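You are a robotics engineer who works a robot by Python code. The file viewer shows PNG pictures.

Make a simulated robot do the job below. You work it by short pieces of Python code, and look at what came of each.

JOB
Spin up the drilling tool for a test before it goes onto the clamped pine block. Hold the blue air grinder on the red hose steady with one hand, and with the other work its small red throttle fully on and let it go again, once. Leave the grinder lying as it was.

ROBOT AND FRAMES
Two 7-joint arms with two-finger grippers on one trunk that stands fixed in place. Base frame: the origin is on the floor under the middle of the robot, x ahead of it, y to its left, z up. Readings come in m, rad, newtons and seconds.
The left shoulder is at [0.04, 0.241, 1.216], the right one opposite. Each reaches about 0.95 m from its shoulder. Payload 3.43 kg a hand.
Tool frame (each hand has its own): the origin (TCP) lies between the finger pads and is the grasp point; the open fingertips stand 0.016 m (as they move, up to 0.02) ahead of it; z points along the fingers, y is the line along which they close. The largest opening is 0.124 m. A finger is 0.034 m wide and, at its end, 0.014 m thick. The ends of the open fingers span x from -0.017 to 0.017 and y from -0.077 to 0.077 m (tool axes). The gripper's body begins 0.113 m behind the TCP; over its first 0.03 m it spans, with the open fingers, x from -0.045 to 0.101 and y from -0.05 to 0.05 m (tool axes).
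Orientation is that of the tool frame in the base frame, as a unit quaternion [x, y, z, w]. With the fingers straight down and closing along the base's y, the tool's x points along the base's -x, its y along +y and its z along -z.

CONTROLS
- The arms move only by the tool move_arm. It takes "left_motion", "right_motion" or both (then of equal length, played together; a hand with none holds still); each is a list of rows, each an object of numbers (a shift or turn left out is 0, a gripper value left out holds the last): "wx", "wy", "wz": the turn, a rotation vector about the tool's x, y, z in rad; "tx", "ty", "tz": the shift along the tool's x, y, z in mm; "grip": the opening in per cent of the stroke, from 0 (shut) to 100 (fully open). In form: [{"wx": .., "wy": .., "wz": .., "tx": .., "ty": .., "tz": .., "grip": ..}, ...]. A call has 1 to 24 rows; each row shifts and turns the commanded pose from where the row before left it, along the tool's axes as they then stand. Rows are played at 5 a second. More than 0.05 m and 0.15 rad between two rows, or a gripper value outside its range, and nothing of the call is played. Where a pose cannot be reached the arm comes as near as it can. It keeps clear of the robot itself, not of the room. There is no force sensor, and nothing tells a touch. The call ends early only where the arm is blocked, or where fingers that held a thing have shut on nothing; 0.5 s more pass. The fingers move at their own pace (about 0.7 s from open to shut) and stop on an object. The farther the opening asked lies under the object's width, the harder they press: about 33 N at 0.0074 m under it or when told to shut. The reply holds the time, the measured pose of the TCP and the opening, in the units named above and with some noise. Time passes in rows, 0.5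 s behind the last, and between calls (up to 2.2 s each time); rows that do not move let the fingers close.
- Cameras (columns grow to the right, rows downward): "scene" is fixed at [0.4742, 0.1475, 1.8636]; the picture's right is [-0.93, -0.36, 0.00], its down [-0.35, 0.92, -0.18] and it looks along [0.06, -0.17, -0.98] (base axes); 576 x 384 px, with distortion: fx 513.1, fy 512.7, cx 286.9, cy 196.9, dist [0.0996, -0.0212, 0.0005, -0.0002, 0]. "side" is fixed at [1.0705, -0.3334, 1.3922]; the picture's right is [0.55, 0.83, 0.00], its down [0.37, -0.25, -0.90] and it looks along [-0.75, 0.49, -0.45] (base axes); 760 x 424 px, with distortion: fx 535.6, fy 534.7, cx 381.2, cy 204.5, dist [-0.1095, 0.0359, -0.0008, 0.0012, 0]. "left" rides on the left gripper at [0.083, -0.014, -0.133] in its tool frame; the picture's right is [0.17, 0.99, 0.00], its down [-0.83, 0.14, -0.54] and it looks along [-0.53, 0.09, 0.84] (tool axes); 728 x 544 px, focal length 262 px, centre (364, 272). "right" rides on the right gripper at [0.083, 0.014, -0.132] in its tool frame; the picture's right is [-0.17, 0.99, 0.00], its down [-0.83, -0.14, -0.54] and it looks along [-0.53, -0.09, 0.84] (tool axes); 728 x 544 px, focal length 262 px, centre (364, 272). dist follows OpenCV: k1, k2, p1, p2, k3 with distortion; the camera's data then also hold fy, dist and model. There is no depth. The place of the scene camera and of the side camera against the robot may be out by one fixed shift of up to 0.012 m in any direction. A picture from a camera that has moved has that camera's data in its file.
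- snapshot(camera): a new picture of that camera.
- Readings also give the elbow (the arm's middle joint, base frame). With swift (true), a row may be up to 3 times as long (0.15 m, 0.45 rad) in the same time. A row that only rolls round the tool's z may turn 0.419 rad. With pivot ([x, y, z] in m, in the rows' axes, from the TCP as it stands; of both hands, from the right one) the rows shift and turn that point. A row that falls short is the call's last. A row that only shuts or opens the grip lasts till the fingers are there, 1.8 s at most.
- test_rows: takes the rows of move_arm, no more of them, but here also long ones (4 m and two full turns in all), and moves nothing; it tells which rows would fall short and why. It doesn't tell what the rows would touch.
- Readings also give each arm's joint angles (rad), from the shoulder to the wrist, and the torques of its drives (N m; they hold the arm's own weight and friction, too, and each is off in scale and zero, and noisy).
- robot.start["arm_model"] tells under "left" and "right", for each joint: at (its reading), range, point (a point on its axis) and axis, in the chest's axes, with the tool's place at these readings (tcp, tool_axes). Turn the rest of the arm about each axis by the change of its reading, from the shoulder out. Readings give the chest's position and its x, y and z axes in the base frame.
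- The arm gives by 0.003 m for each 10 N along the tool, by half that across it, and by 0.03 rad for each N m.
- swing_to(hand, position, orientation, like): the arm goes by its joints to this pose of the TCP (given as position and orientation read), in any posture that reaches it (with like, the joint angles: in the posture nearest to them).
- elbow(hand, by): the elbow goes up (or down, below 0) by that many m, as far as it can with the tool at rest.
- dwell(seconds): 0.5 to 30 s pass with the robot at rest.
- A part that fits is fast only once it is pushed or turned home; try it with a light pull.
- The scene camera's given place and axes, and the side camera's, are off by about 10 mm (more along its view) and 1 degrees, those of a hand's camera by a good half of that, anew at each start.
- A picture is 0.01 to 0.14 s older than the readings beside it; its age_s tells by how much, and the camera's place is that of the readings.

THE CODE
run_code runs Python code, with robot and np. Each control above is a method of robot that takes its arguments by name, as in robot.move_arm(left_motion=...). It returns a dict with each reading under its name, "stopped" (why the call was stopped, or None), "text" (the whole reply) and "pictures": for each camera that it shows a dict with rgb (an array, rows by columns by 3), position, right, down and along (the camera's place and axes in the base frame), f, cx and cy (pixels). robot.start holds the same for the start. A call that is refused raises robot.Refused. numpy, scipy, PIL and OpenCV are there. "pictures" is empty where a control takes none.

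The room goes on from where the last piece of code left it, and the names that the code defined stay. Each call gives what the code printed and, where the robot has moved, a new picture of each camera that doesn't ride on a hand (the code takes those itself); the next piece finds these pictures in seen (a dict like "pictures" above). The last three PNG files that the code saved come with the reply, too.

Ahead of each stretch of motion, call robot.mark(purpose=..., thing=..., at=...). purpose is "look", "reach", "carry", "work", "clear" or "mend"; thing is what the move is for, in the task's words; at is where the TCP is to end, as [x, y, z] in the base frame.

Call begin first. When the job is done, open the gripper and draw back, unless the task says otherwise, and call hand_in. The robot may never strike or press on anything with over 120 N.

Request:
begin()

```text
The code runs in /workdir/runs/start0.
clock: 0.0
left_position: [0.3022, 0.1586, 1.231]
left_orientation: [-0.052, 0.999, -0.001, 0.001]
left_opening: 0.1242
left_joint angles: [1.99, 0.733, -1.148, 2.183, -1.831, 2.463, -2.349]
left_joint torques: [14.93, -1.4, 6.93, -3.5, -0.09, 0.02, 0.12]
left_elbow: [0.2999, 0.4629, 1.3484]
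right_position: [0.3266, -0.0937, 1.1813]
right_orientation: [-0.048, 0.999, 0.001, 0.0]
right_opening: 0.1236
right_joint angles: [1.984, 0.592, -1.332, 2.162, -1.772, 2.169, -2.335]
right_joint torques: [13.31, -0.58, 7.78, -4.67, -0.01, -0.08, -0.1]
right_elbow: [0.3315, -0.4216, 1.3539]
chest position: [0.0001, 0.0006, 1.2148]
chest axes: [[1.0, 0.0, 0.0], [0.0, 1.0, 0.0], [0.0, 0.0, 1.0]]
at 0 s; pictures: scene, side
```

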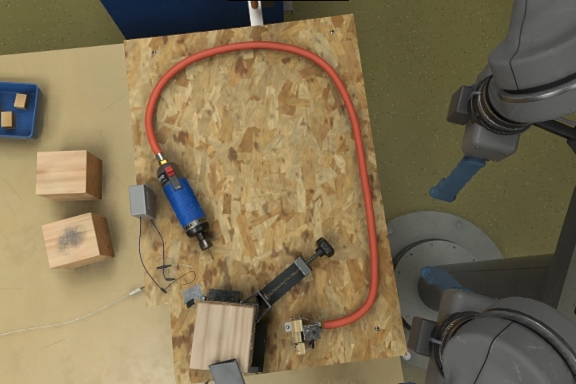

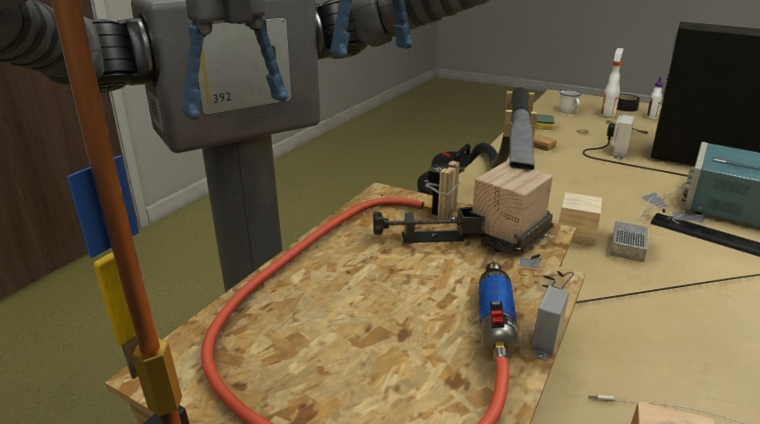

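```python
from PIL import Image
import cv2
print(robot.start.keys())
P=robot.start['pictures']
for k,v in P.items():
    print(k,{a:b for a,b in v.items() if a!='rgb'})
def crop(rgb,box,s,name):
    im=Image.fromarray(rgb).crop(box); im=im.resize((im.width*s,im.height*s),Image.BICUBIC); im.save(name)
crop(P['scene']['rgb'],(120,130,250,280),7,'a.png')
crop(P['side']['rgb'],(440,240,600,390),7,'b.png')
print(robot.start['arm_model'])
r=robot.snapshot(camera='right')
Image.fromarray(r['pictures']['right']['rgb']).save('c.png')
```

```text
dict_keys(['stopped', 'text', 'clock', 'left_position', 'left_orientation', 'left_opening', 'left_joint angles', 'left_joint torques', 'left_elbow', 'right_position', 'right_orientation', 'right_opening', 'right_joint angles', 'right_joint torques', 'right_elbow', 'chest position', 'chest axes', 'pictures', 'arm_model'])
scene {'position': array([0.4742, 0.1475, 1.8636]), 'right': array([-0.9338, -0.3577,  0.    ]), 'down': array([-0.3518,  0.9186, -0.1799]), 'along': array([ 0.0644, -0.168 , -0.9837]), 'f': 513.1, 'cx': 286.9, 'cy': 196.9, 'fy': 512.7, 'dist': array([ 0.0996, -0.0212,  0.0005, -0.0002,  0.    ]), 'model': 'radial', 'age_s': 0.108}
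right {'position': array([ 0.2422, -0.0887,  1.3125]), 'right': array([6.900e-02, 9.976e-01, 8.000e-04]), 'down': array([ 0.8402, -0.0585,  0.5391]), 'along': array([ 0.5378, -0.0365, -0.8422]), 'f': 261.8, 'cx': 364.0, 'cy': 272.0, 'age_s': 0.11}
left {'position': array([0.2201, 0.1349, 1.3642]), 'right': array([-0.2683,  0.9633, -0.0011]), 'down': array([0.8107, 0.2265, 0.5398]), 'along': array([ 0.5203,  0.144 , -0.8417]), 'f': 261.8, 'cx': 364.0, 'cy': 272.0, 'age_s': 0.096}
side {'position': array([ 1.0705, -0.3334,  1.3922]), 'right': array([0.552 , 0.8339, 0.    ]), 'down': array([ 0.3711, -0.2456, -0.8955]), 'along': array([-0.7468,  0.4943, -0.445 ]), 'f': 535.6, 'cx': 381.2, 'cy': 204.5, 'fy': 534.7, 'dist': array([-0.1095,  0.0359, -0.0008,  0.0012,  0.    ]), 'model': 'radial', 'age_s': 0.104}
{'left': {'at': [1.98968, 0.73234, -1.1493, 2.18358, -1.83068, 2.46283, -2.34886], 'range': [[-1.15192, 2.96706], [-0.40143, 2.56563], [-2.56563, 2.56563], [0.03491, 2.51327], [-2.86234, 2.86234], [-2.86234, 2.86234], [-3.00197, 3.00197]], 'point': [[0.04, 0.1683, 0.0], [0.04, 0.2412, 0.0], [0.1146, 0.3147, 0.0332], [0.301, 0.465, 0.1302], [0.3178, 0.3698, 0.1848], [0.3018, 0.1572, 0.2605], [0.3019, 0.1572, 0.2055]], 'axis': [[0.0, -1.0, 0.0], [-0.4068, 0.0, 0.9135], [-0.6793, -0.6687, -0.3025], [0.6211, -0.3042, -0.7222], [0.0709, 0.9396, -0.3349], [0.5504, 0.6689, 0.4997], [-0.001, 0.0016, 1.0]], 'slides': [False, False, False, False, False, False, False], 'tcp': [0.3021, 0.1569, 0.0155], 'tool_axes': [[-0.9947, -0.103, -0.0009], [-0.1029, 0.9947, -0.0017], [0.001, -0.0016, -1.0]]}, 'right': {'at': [1.98514, 0.59132, -1.33186, 2.16246, -1.77238, 2.17014, -2.33438], 'range': [[-1.15192, 2.96706], [-0.40143, 2.56563], [-2.56563, 2.56563], [0.03491, 2.51327], [-2.86234,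 2.86234], [-2.86234, 2.86234], [-3.00197, 3.00197]], 'point': [[0.04, -0.1684, 0.0], [0.04, -0.2413, 0.0], [0.1235, -0.3025, 0.0367], [0.3309, -0.4202, 0.136], [0.3478, -0.3162, 0.1708], [0.3271, -0.0944, 0.2103], [0.3271, -0.0943, 0.1553]], 'axis': [[0.0, -1.0, 0.0], [0.4026, 0.0, -0.9154], [0.76, -0.5574, 0.3343], [-0.512, -0.1965, 0.8362], [-0.0915, 0.9804, 0.1744], [-0.6817, 0.5353, -0.4988], [-0.0008, 0.0016, -1.0]], 'slides': [False, False, False, False, False, False, False], 'tcp': [0.3269, -0.094, -0.0347], 'tool_axes': [[-0.9952, -0.0982, 0.0006], [-0.0982, 0.9952, 0.0017], [-0.0008, 0.0016, -1.0]]}}
at 0 s; pictures: a.png, b.png, c.png
```

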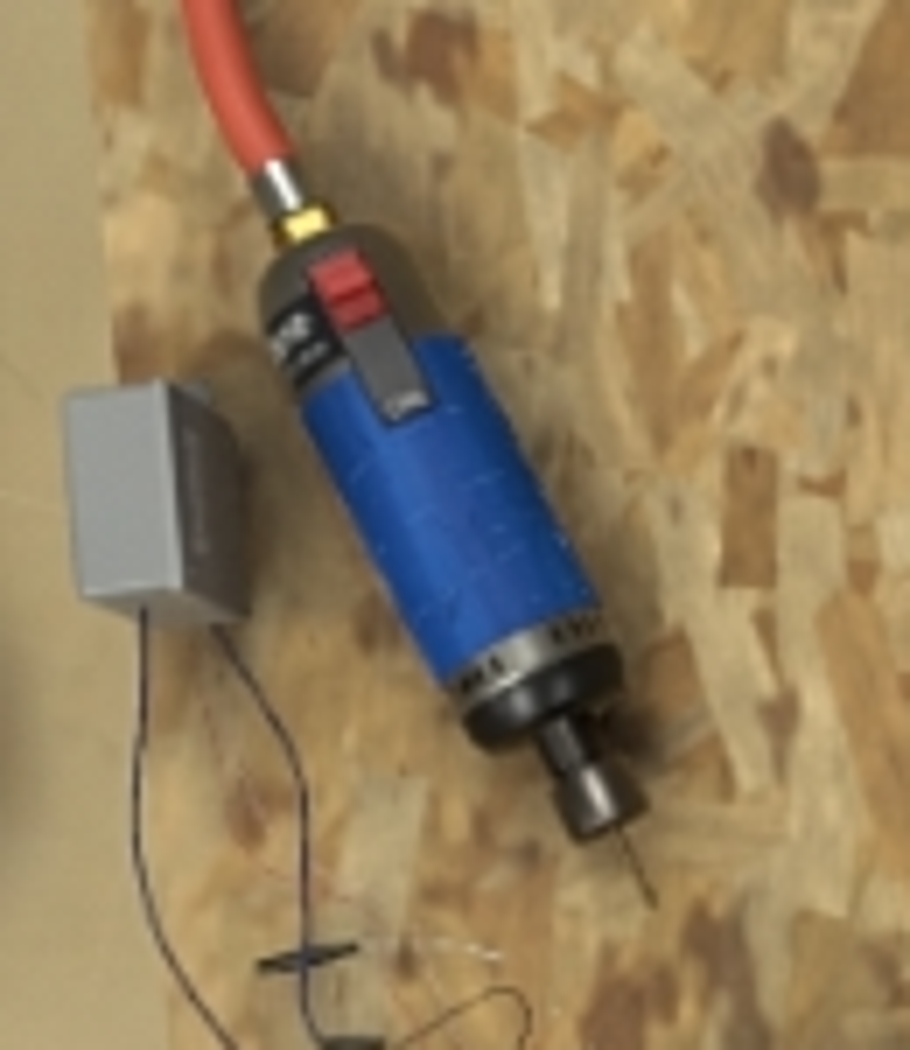

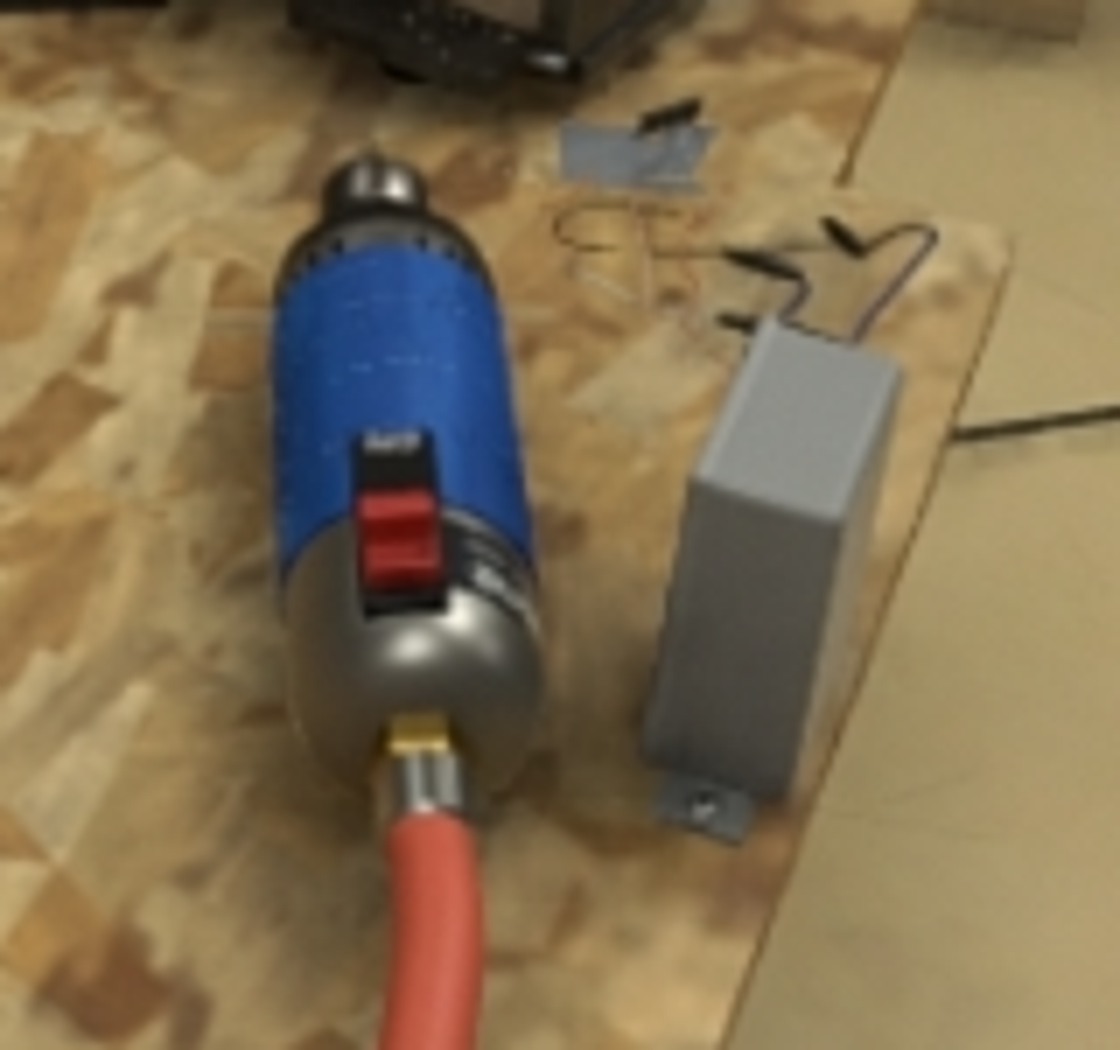

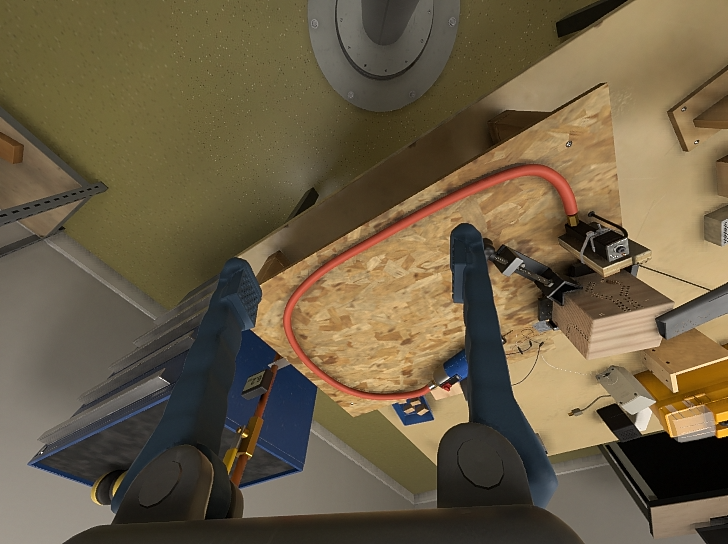

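```python
from scipy.spatial.transform import Rotation as Rot
np.set_printoptions(precision=4,suppress=True)
def ray(c,uv):
    K=np.array([[c['f'],0,c['cx']],[0,c.get('fy',c['f']),c['cy']],[0,0,1.]])
    d=np.array(c.get('dist',np.zeros(5)),float)
    p=cv2.undistortPoints(np.array([[uv]],float),K,d)[0,0]
    v=p[0]*np.array(c['right'])+p[1]*np.array(c['down'])+np.array(c['along'])
    return np.array(c['position']),v/np.linalg.norm(v)
def tri(obs):
    A=np.zeros((3,3));b=np.zeros(3);rs=[]
    for c,uv in obs:
        o,v=ray(c,uv);M=np.eye(3)-np.outer(v,v);A+=M;b+=M@o;rs.append((o,M))
    p=np.linalg.solve(A,b)
    return p,[round(float(np.linalg.norm(M@(p-o))),4) for o,M in rs]
def proj(c,p):
    K=np.array([[c['f'],0,c['cx']],[0,c.get('fy',c['f']),c['cy']],[0,0,1.]])
    d=np.array(c.get('dist',np.zeros(5)),float)
    R=np.array([c['right'],c['down'],c['along']])
    q=(np.atleast_2d(p)-c['position'])@R.T
    return cv2.projectPoints(q,np.zeros(3),np.zeros(3),K,d)[0][:,0]
def onz(c,uv,z):
    o,v=ray(c,uv);return o+v*(z-o[2])/v[2]
sc,sd=P['scene'],P['side']
A=lambda x,y:(120+x/7-.5,130+y/7-.5)
B=lambda x,y:(440+x/7-.5,240+y/7-.5)
for n,a,b in [('ON',(405,403),(392,440)),('ridge top',(345,283),(398,510)),('brass',(303,225),(418,738)),('hose end',(272,168),(428,825)),('chuck',(600,795),(375,185)),
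 ('box top a',(66,393),(840,522)),('box top b',(162,383),(695,480)),('box top c',(183,590),(768,318)),('box top d',(83,597),(903,365))]:
    print(n,*tri([(sc,A(*a)),(sd,B(*b))]))
l=robot.snapshot(camera='left')['pictures']['left']
Image.fromarray(l['rgb']).save('c.png')
crop(r['pictures']['right']['rgb'],(400,320,560,430),6,'a.png')
```

```text
ON [0.7143 0.0566 1.008 ] [0.0067, 0.0067]
ridge top [0.7367 0.0354 1.0167] [0.0064, 0.0064]
brass [0.7594 0.0218 0.992 ] [0.0061, 0.0061]
hose end [0.7731 0.0108 0.9898] [0.0061, 0.0061]
chuck [0.6373 0.1278 0.9921] [0.0076, 0.0076]
box top a [0.7852 0.0839 1.0237] [0.0063, 0.0063]
box top b [0.7648 0.0736 1.0238] [0.0059, 0.0059]
box top c [0.7407 0.1177 1.0239] [0.0066, 0.0066]
box top d [0.7622 0.1273 1.0227] [0.0066, 0.0066]
at 0 s; pictures: c.png, a.png
```

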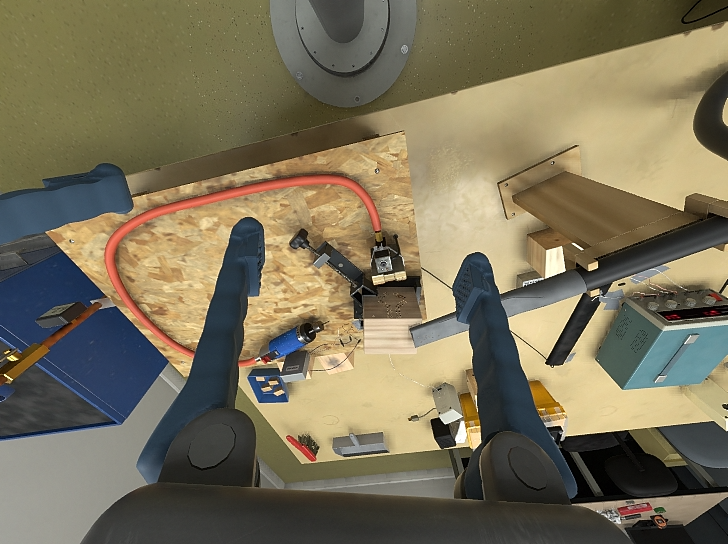

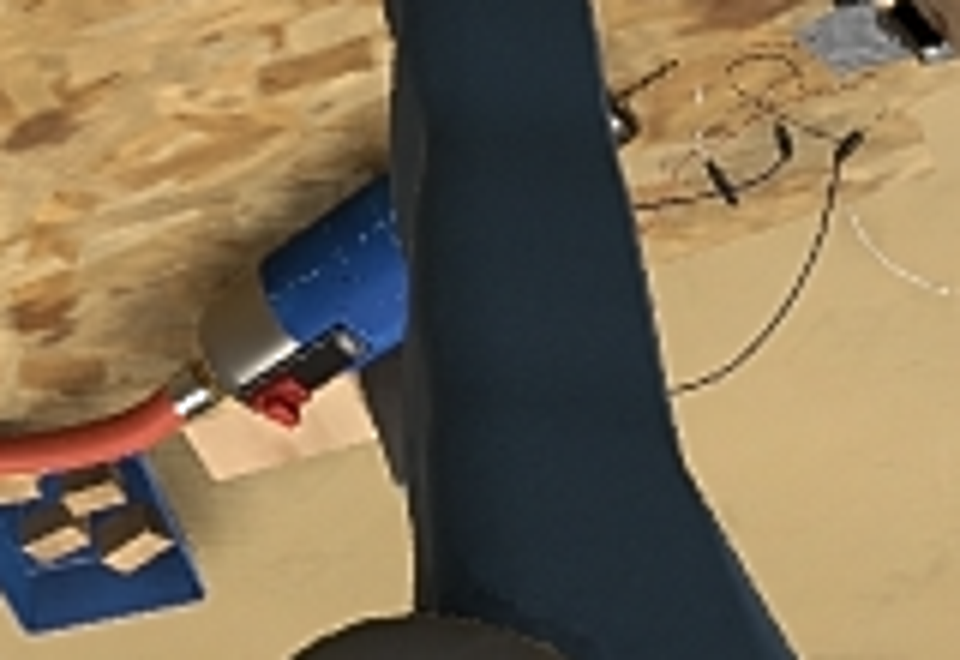

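```python
def avg(cam,n=6):
    rs=[robot.snapshot(camera=cam) for i in range(n)]
    c=dict(rs[-1]['pictures'][cam])
    c['rgb']=np.mean([x['pictures'][cam]['rgb'].astype(float) for x in rs],0).round().astype(np.uint8)
    for k in ['position','right','down','along']:
        c[k]=np.mean([x['pictures'][cam][k] for x in rs],0)
    c['name']=cam
    if cam in('left','right'):
        try:
            c['tcp']=np.mean([x[cam+'_position'] for x in rs],0)
            c['R']=Rot.from_quat([x[cam+'_orientation'] for x in rs]).mean().as_matrix()
        except KeyError as e: print('no',e, rs[-1].keys())
    return c
V={k+'0':avg(k) for k in ['scene','side','left','right']}
def rect(c,z,x0=0.3,x1=0.9,y0=-0.35,y1=0.4,res=0.001):
    xs=np.arange(x0,x1,res);ys=np.arange(y0,y1,res)
    X,Y=np.meshgrid(xs,ys)
    uv=proj(c,np.c_[X.ravel(),Y.ravel(),np.full(X.size,z)]).reshape(*X.shape,2).astype(np.float32)
    return cv2.remap(c['rgb'],uv[...,0],uv[...,1],cv2.INTER_CUBIC)
ims=[rect(V[k],0.96) for k in V]
Image.fromarray(np.vstack([np.hstack(ims[:2]),np.hstack(ims[2:])])).save('a.png')
crop(V['side0']['rgb'],(160,0,440,140),4,'b.png')
crop(V['scene0']['rgb'],(170,220,360,384),5,'c.png')
```

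```text
no 'left_position' dict_keys(['stopped', 'text', 'taken', 'pictures'])
no 'right_position' dict_keys(['stopped', 'text', 'taken', 'pictures'])
at 0 s; pictures: a.png, b.png, c.png
```

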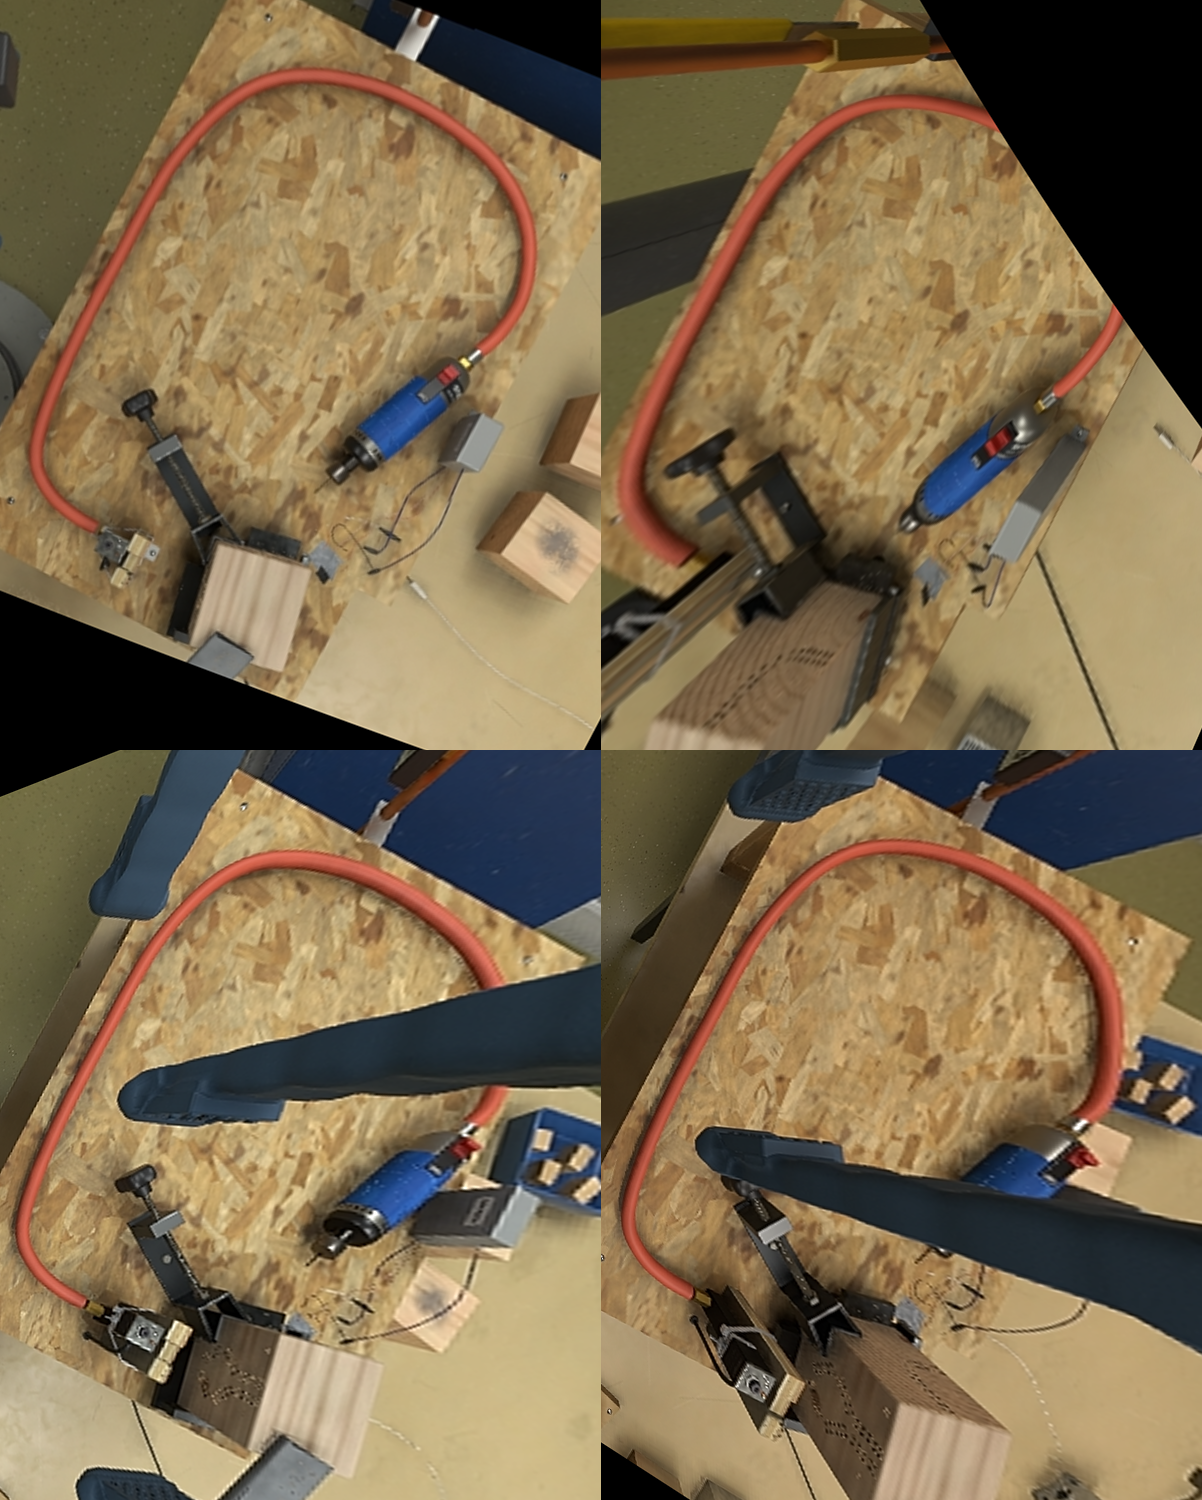

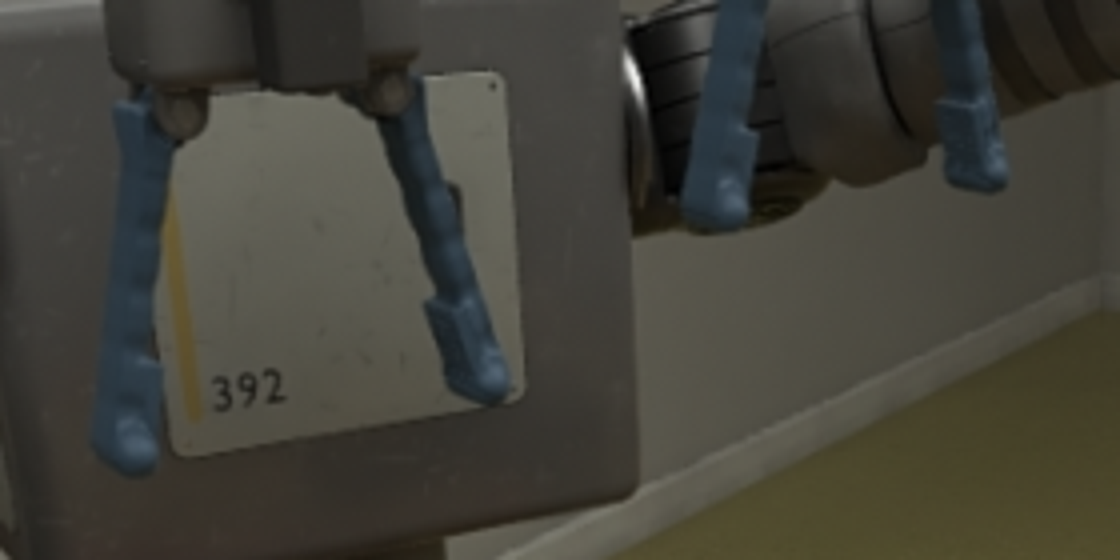

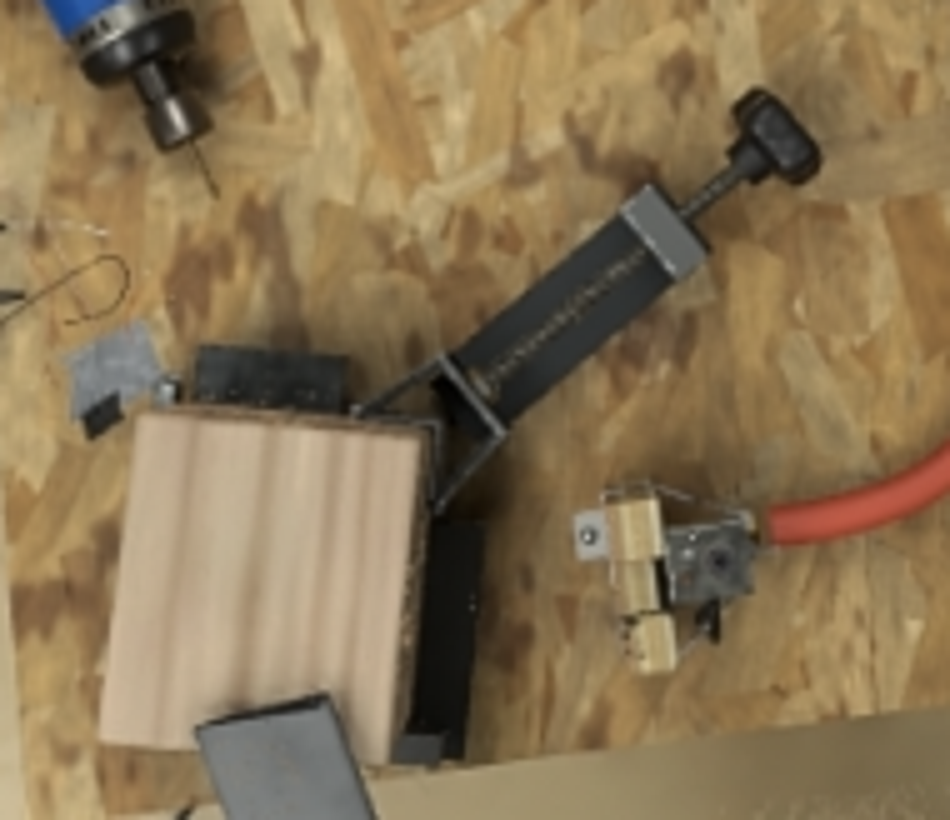

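```python
from scipy.optimize import least_squares
names=['scene','side','left','right']
corr={n:np.zeros(6) for n in names}
def fix(c,co=None):
    co=corr[c['name']] if co is None else co
    R=np.array([c['right'],c['down'],c['along']]).T
    u,_,vt=np.linalg.svd(R);R=u@vt
    R2=R@Rot.from_rotvec(co[3:]).as_matrix()
    d=dict(c);d['position']=c['position']+R@co[:3];d['right'],d['down'],d['along']=R2.T
    return d
from matplotlib.path import Path as MP
```

```text
Traceback (most recent call last):
  File "code4", line 12, in <module>
    from matplotlib.path import Path as MP
ModuleNotFoundError: No module named 'matplotlib'
at 0 s; pictures: none, as the robot has not moved
```

```python
poly=np.array([(290,105),(400,125),(480,190),(500,280),(440,330),(330,400),(290,470),(300,510),(235,500),(190,400),(150,365),(100,370),(140,280),(210,160)],np.float32)
ref_uv=[]
for x in range(100,520,22):
    for y in range(100,520,22):
        if cv2.pointPolygonTest(poly,(x,y),False)>0:
            ref_uv.append(proj(V['scene0'],[0.3+x/1000,-0.35+y/1000,0.96])[0])
for x,y in [(268,30),(555,176),(80,470),(110,480),(60,540),(330,585),(340,45),(490,125),(90,430),(385,490),(330,525)]:
    ref_uv.append(proj(V['scene0'],[0.3+x/1000,-0.35+y/1000,0.96])[0])
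ref_uv=np.array(ref_uv);zt=0.96
def gray(im):
    g=cv2.cvtColor(im,cv2.COLOR_RGB2GRAY).astype(np.float32)
    return cv2.GaussianBlur(g,(0,0),1.0)-cv2.GaussianBlur(g,(0,0),8)
def match(k,S=40,H=18,th=0.7):
    s=fix(V['scene0']);c=fix(V[k])
    a=gray(rect(s,zt,x0=0.2,x1=1.0,y0=-0.45));b=gray(rect(c,zt,x0=0.2,x1=1.0,y0=-0.45));out=[]
    for i,uv in enumerate(ref_uv):
        p=onz(s,uv,zt);x=(p[0]-0.2)*1000;y=(p[1]+0.45)*1000
        t=cv2.getRectSubPix(a,(2*H+1,2*H+1),(x,y));w=cv2.getRectSubPix(b,(2*(H+S)+1,)*2,(x,y))
        m=cv2.matchTemplate(w,t,cv2.TM_CCOEFF_NORMED);_,v,_,(u0,v0)=cv2.minMaxLoc(m)
        if v<th or not(0<u0<2*S and 0<v0<2*S):continue
        du=0.5*(m[v0,u0-1]-m[v0,u0+1])/(m[v0,u0-1]-2*v+m[v0,u0+1]);dv=0.5*(m[v0-1,u0]-m[v0+1,u0])/(m[v0-1,u0]-2*v+m[v0+1,u0])
        q=p+np.array([u0+du-S,v0+dv-S,0])/1000
        out.append((i,proj(c,q)[0]))
    return out
M={k:match(k) for k in V if k!='scene0'}
print({k:len(v) for k,v in M.items()})
def onzs(c,uvs,z):
    K=np.array([[c['f'],0,c['cx']],[0,c.get('fy',c['f']),c['cy']],[0,0,1.]])
    p=cv2.undistortPoints(np.array(uvs,float)[:,None],K,np.array(c.get('dist',np.zeros(5)),float))[:,0]
    v=p[:,:1]*c['right']+p[:,1:]*c['down']+c['along']
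    return c['position']+v*((z-c['position'][2])/v[:,2:])
extra=[]
def ba():
    global zt
    def res(x):
        co={n:x[6*i:6*i+6] for i,n in enumerate(names)};z=x[24]
        pts=onzs(fix(V['scene0'],co['scene']),ref_uv,z);r=[]
        for k,m in M.items():
            if not m: continue
            c=fix(V[k],co[V[k]['name']]);idx=[i for i,_ in m];uv=np.array([u for _,u in m])
            e=(proj(c,pts[idx])-uv).ravel()/0.7
            r.append(np.sign(e)*np.sqrt(np.log1p(e**2)))
        for f in extra: r.append(f(co))
        for n in names:
            s=[0.009,0.009,0.013,.012,.012,.012] if n in('scene','side') else [0.0035,0.0035,0.005,.006,.006,.006]
            r.append(co[n]/s)
        return np.concatenate(r)
    x0=np.r_[np.concatenate([corr[n] for n in names]),zt]
    s=least_squares(res,x0,x_scale=0.01)
    sd_=np.sqrt(np.diag(np.linalg.inv(s.jac.T@s.jac)))
    for i,n in enumerate(names): corr[n]=s.x[6*i:6*i+6];print(n,corr[n],sd_[6*i:6*i+3])
    zt=s.x[24];print('z',zt,sd_[24])
    pts=onzs(fix(V['scene0']),ref_uv,zt)
    for k,m in M.items():
        if m:
            e=np.linalg.norm(proj(fix(V[k]),pts[[i for i,_ in m]])-np.array([u for _,u in m]),axis=1);print(k,len(m),np.median(e).round(2),(e>1.5).sum())
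ba()
M={k:match(k,S=8) for k in V if k!='scene0'}
ba()
sc,sd=fix(V['scene0']),fix(V['side0'])
feat=[('ON',(405,403),(392,440)),('ridge top',(345,283),(398,510)),('brass',(303,225),(418,738)),('hose end',(272,168),(428,825)),('chuck',(600,795),(375,185)),
 ('box top a',(66,393),(840,522)),('box top b',(162,383),(695,480)),('box top c',(183,590),(768,318)),('box top d',(83,597),(903,365))]
for n,a,b in feat: print(n,*tri([(sc,A(*a)),(sd,B(*b))]))
for n,a,b in [('blk',(197.5,303),(552,176)),('blk',(254,307),(475,177)),('noz',(209,365),(534,163))]: print(n,*tri([(sc,a),(sd,b)]))
crop(V['scene0']['rgb'],(150,150,200,200),20,'a.png')
crop(V['side0']['rgb'],(472,290,522,340),20,'b.png')
crop(V['side0']['rgb'],(400,70,620,270),5,'c.png')
```

```text
{'side0': 175, 'left0': 104, 'right0': 162}
scene [-0.001   0.0058 -0.0053 -0.0182 -0.0017  0.005 ] [0.0049 0.0038 0.0061]
side [-0.0016  0.0074 -0.0078 -0.0049 -0.0028 -0.0012] [0.0042 0.0048 0.0084]
left [-0.0049 -0.0002 -0.0025 -0.0063  0.0043  0.0033] [0.0027 0.0025 0.0033]
right [ 0.0047 -0.0014 -0.0008  0.0001 -0.0034 -0.004 ] [0.0026 0.0025 0.0032]
z 0.9390497490755723 0.005077801932766141
side0 175 0.08 5
left0 104 0.13 0
right0 162 0.11 1
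scene [-0.0017  0.0073 -0.0052 -0.0168 -0.0011  0.0051] [0.0049 0.0037 0.0061]
side [-0.0022  0.0077 -0.0079 -0.0048 -0.0019 -0.0013] [0.0042 0.0048 0.0084]
left [-0.0052 -0.0002 -0.0027 -0.0062  0.0049  0.0033] [0.0027 0.0025 0.0033]
right [ 0.0048 -0.0014 -0.0008  0.0004 -0.0035 -0.0039] [0.0026 0.0025 0.0032]
z 0.9387497661538434 0.005076254597803593
side0 171 0.04 1
left0 109 0.07 0
right0 163 0.04 1
ON [0.7108 0.0706 0.9848] [0.0001, 0.0001]
ridge top [0.7337 0.0487 0.9938] [0.0001, 0.0001]
brass [0.7571 0.035  0.9673] [0.0005, 0.0005]
hose end [0.7712 0.0237 0.9647] [0.0003, 0.0003]
chuck [0.6317 0.1439 0.9689] [0.0003, 0.0003]
box top a [0.784  0.0991 1.0014] [0.0005, 0.0005]
box top b [0.7629 0.0882 1.0015] [0.0002, 0.0002]
box top c [0.7383 0.1336 1.0022] [0.0003, 0.0003]
box top d [0.7604 0.1436 1.001 ] [0.0006, 0.0006]
blk [0.6054 0.2462 1.0738] [0.0208, 0.0208]
blk [0.5097 0.2108 1.0465] [0.0011, 0.0011]
noz [0.5411 0.3114 1.059 ] [0.0006, 0.0006]
at 0 s; pictures: a.png, b.png, c.png
```

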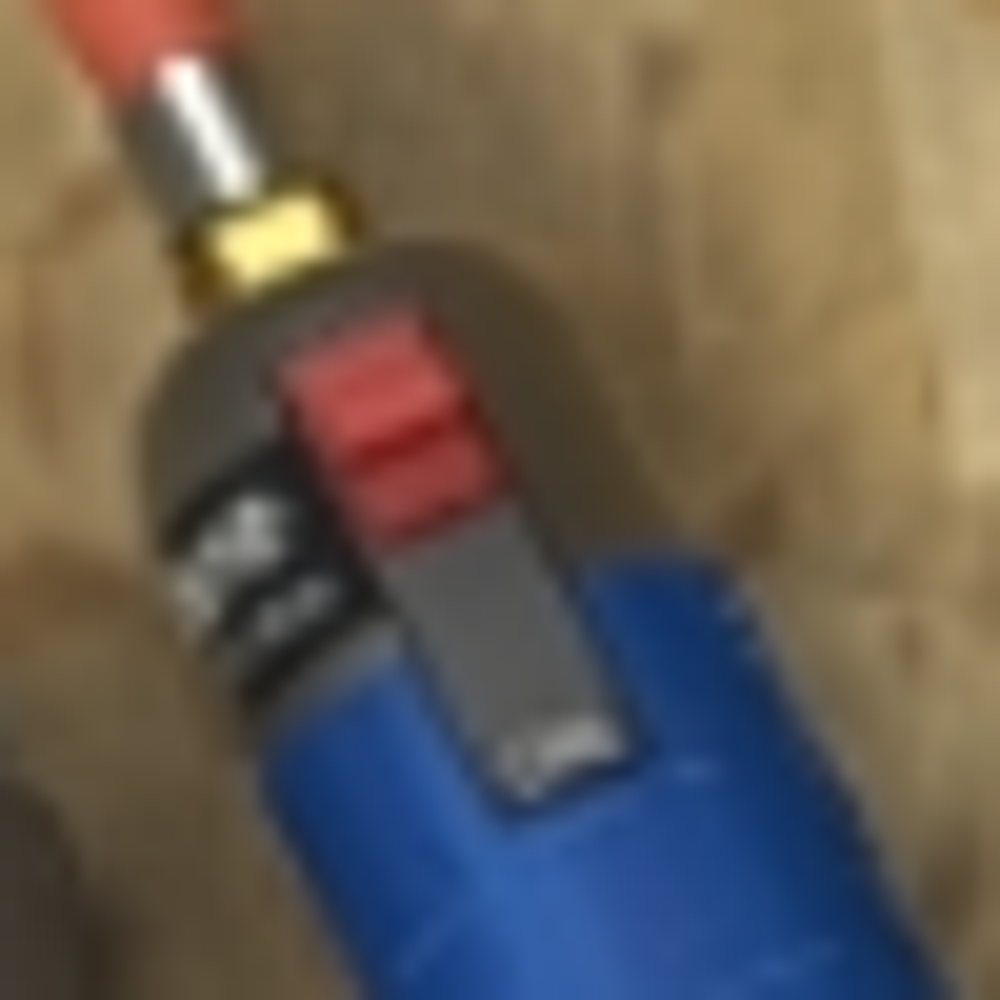

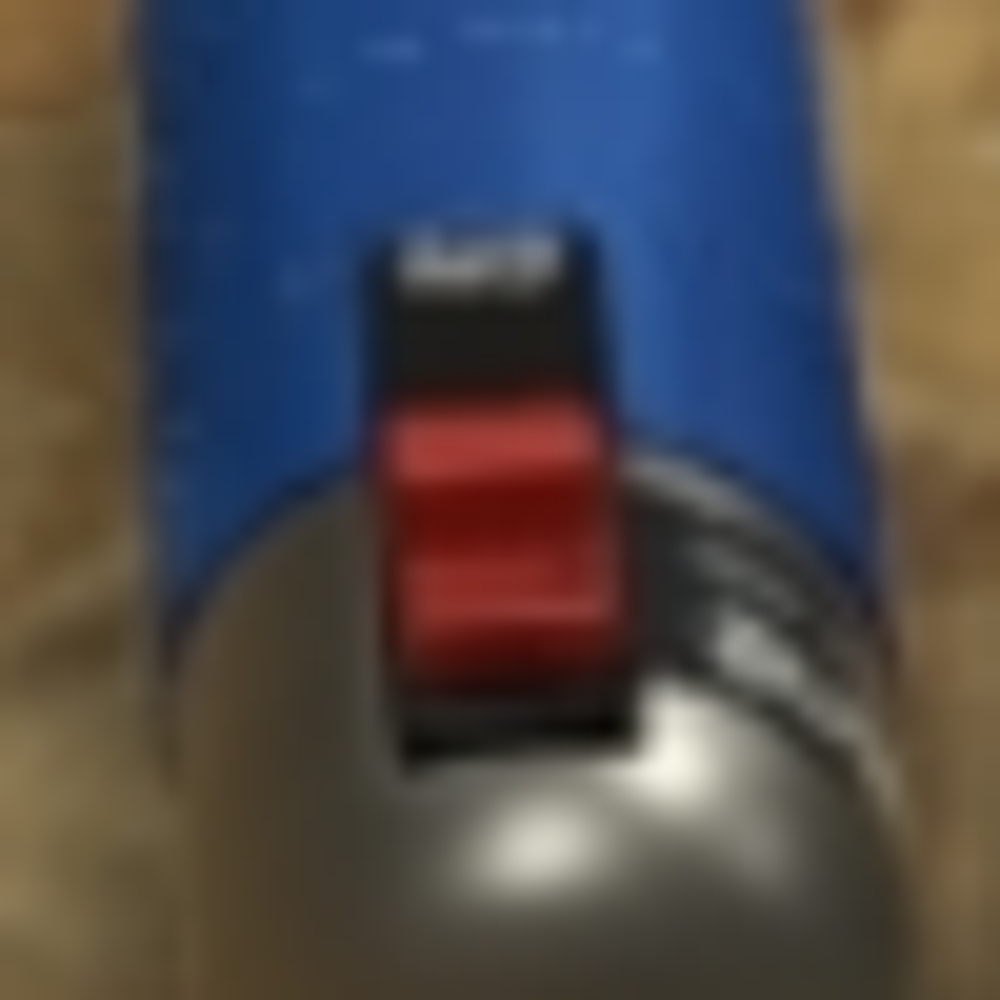

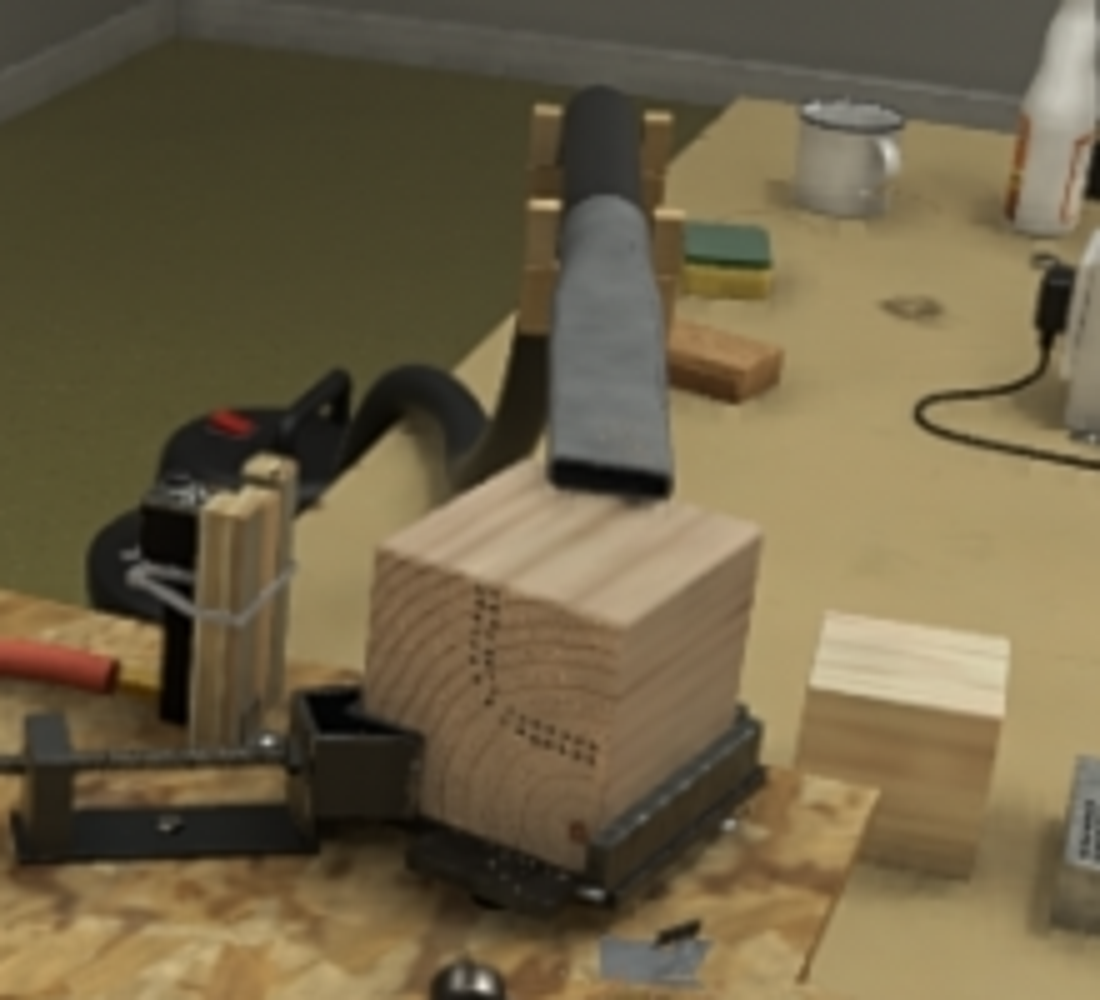

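```python
def cr(rgb,box,s):
    im=Image.fromarray(rgb).crop(box); return np.array(im.resize((im.width*s,im.height*s),Image.BICUBIC))
def gam(a,g=0.6): return (255*(a/255.)**g).astype(np.uint8)
t=[cr(V['left0']['rgb'],(30,140,140,250),5),cr(V['left0']['rgb'],(195,205,305,315),5),cr(V['left0']['rgb'],(420,240,530,350),5),
   cr(V['right0']['rgb'],(180,245,290,355),5),cr(V['right0']['rgb'],(415,210,525,320),5),cr(V['scene0']['rgb'],(420,155,475,210),10)]
Image.fromarray(gam(np.vstack([np.hstack(t[:3]),np.hstack(t[3:])]))).save('a.png')
O=np.array([0.7571,0.035,0.]);d=np.array([-0.755,0.656,0]);d/=np.linalg.norm(d);up=np.array([0,0,1.]);n=np.cross(d,up)
print(n)
G=lambda s,nn,z:O+s*d+nn*n+z*up
def RL(t):
    t=np.radians(t);z=-(np.cos(t)*up+np.sin(t)*d);y=n;return np.c_[np.cross(y,z),y,z]
def RR(a,b):
    a,b=np.radians([a,b]);w=np.cos(a)*up-np.sin(a)*n
    z=-(np.cos(b)*w-np.sin(b)*d);y=np.cos(b)*d+np.sin(b)*w;return np.c_[np.cross(y,z),y,z]
def rows(p0,R0,poses):
    out=[]
    for p,R,g in poses:
        t=R0.T@(p-p0)*1000;w=Rot.from_matrix(R0.T@R).as_rotvec()
        r=dict(tx=float(t[0]),ty=float(t[1]),tz=float(t[2]),wx=float(w[0]),wy=float(w[1]),wz=float(w[2]))
        if g is not None:r['grip']=float(g)
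        out.append(r);p0,R0=p,R
    return out
st=robot.start
cur={h:(np.array(st[h+'_position']),Rot.from_quat(st[h+'_orientation']).as_matrix()) for h in('left','right')}
for tl,a,b in [(15,25,0),(15,28,5),(15,22,0),(15,32,10),(15,18,0)]:
    Rl,Rr=RL(tl),RR(a,b);pl=G(0.103,0,0.965);pr=G(0.0,-0.004,0.987)-0.02*Rr[:,2]
    L=rows(*cur['left'],[(pl-0.08*Rl[:,2],Rl,60),(pl,Rl,38),(pl,Rl,None),(pl,Rl,None),(pl,Rl,None)])
    Rw=rows(*cur['right'],[(pr-0.06*Rr[:,2],Rr,0),(pr-0.06*Rr[:,2],Rr,0),(pr,Rr,None),(pr+0.03*d,Rr,None),(pr+0.05*d,Rr,None)])
    print(tl,a,b,robot.test_rows(left_motion=L,right_motion=Rw)['text'])
```

```text
[ 0.6559  0.7549 -0.    ]
15 25 0 left hand would fall short: row 1, 2, 3, 4, 5 (row 1: joint 7 at its end (1 is at the shoulder); short by 0.115 m and 0.244 rad; another posture of the arm reaches the last pose)
right hand would fall short: row 1, 2, 3, 4, 5 (row 1: joint 7 at its end (1 is at the shoulder); short by 0.151 m and 0.314 rad; another posture of the arm reaches the last pose)
15 28 5 left hand would fall short: row 1, 2, 3, 4, 5 (row 1: joint 7 at its end (1 is at the shoulder); short by 0.115 m and 0.244 rad; another posture of the arm reaches the last pose)
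right hand would fall short: row 1, 2, 3, 4, 5 (row 1: joint 7 at its end (1 is at the shoulder); short by 0.162 m and 0.349 rad; another posture of the arm reaches the last pose)
15 22 0 left hand would fall short: row 1, 2, 3, 4, 5 (row 1: joint 7 at its end (1 is at the shoulder); short by 0.115 m and 0.244 rad; another posture of the arm reaches the last pose)
right hand would fall short: row 1, 2, 3, 4, 5 (row 1: joint 7 at its end (1 is at the shoulder); short by 0.166 m and 0.314 rad; another posture of the arm reaches the last pose)
15 32 10 left hand would fall short: row 1, 2, 3, 4, 5 (row 1: joint 7 at its end (1 is at the shoulder); short by 0.115 m and 0.244 rad; another posture of the arm reaches the last pose)
right hand would fall short: row 1, 2, 3, 4, 5 (row 1: joint 7 at its end (1 is at the shoulder); short by 0.17 m and 0.384 rad; another posture of the arm reaches the last pose)
15 18 0 left hand would fall short: row 1, 2, 3, 4, 5 (row 1: joint 7 at its end (1 is at the shoulder); short by 0.115 m and 0.244 rad; another posture of the arm reaches the last pose)
right hand would fall short: row 1, 2, 3, 4, 5 (row 1: joint 7 at its end (1 is at the shoulder); short by 0.184 m and 0.349 rad; another posture of the arm reaches the last pose)
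at 0 s; pictures: scene, side, a.png
```

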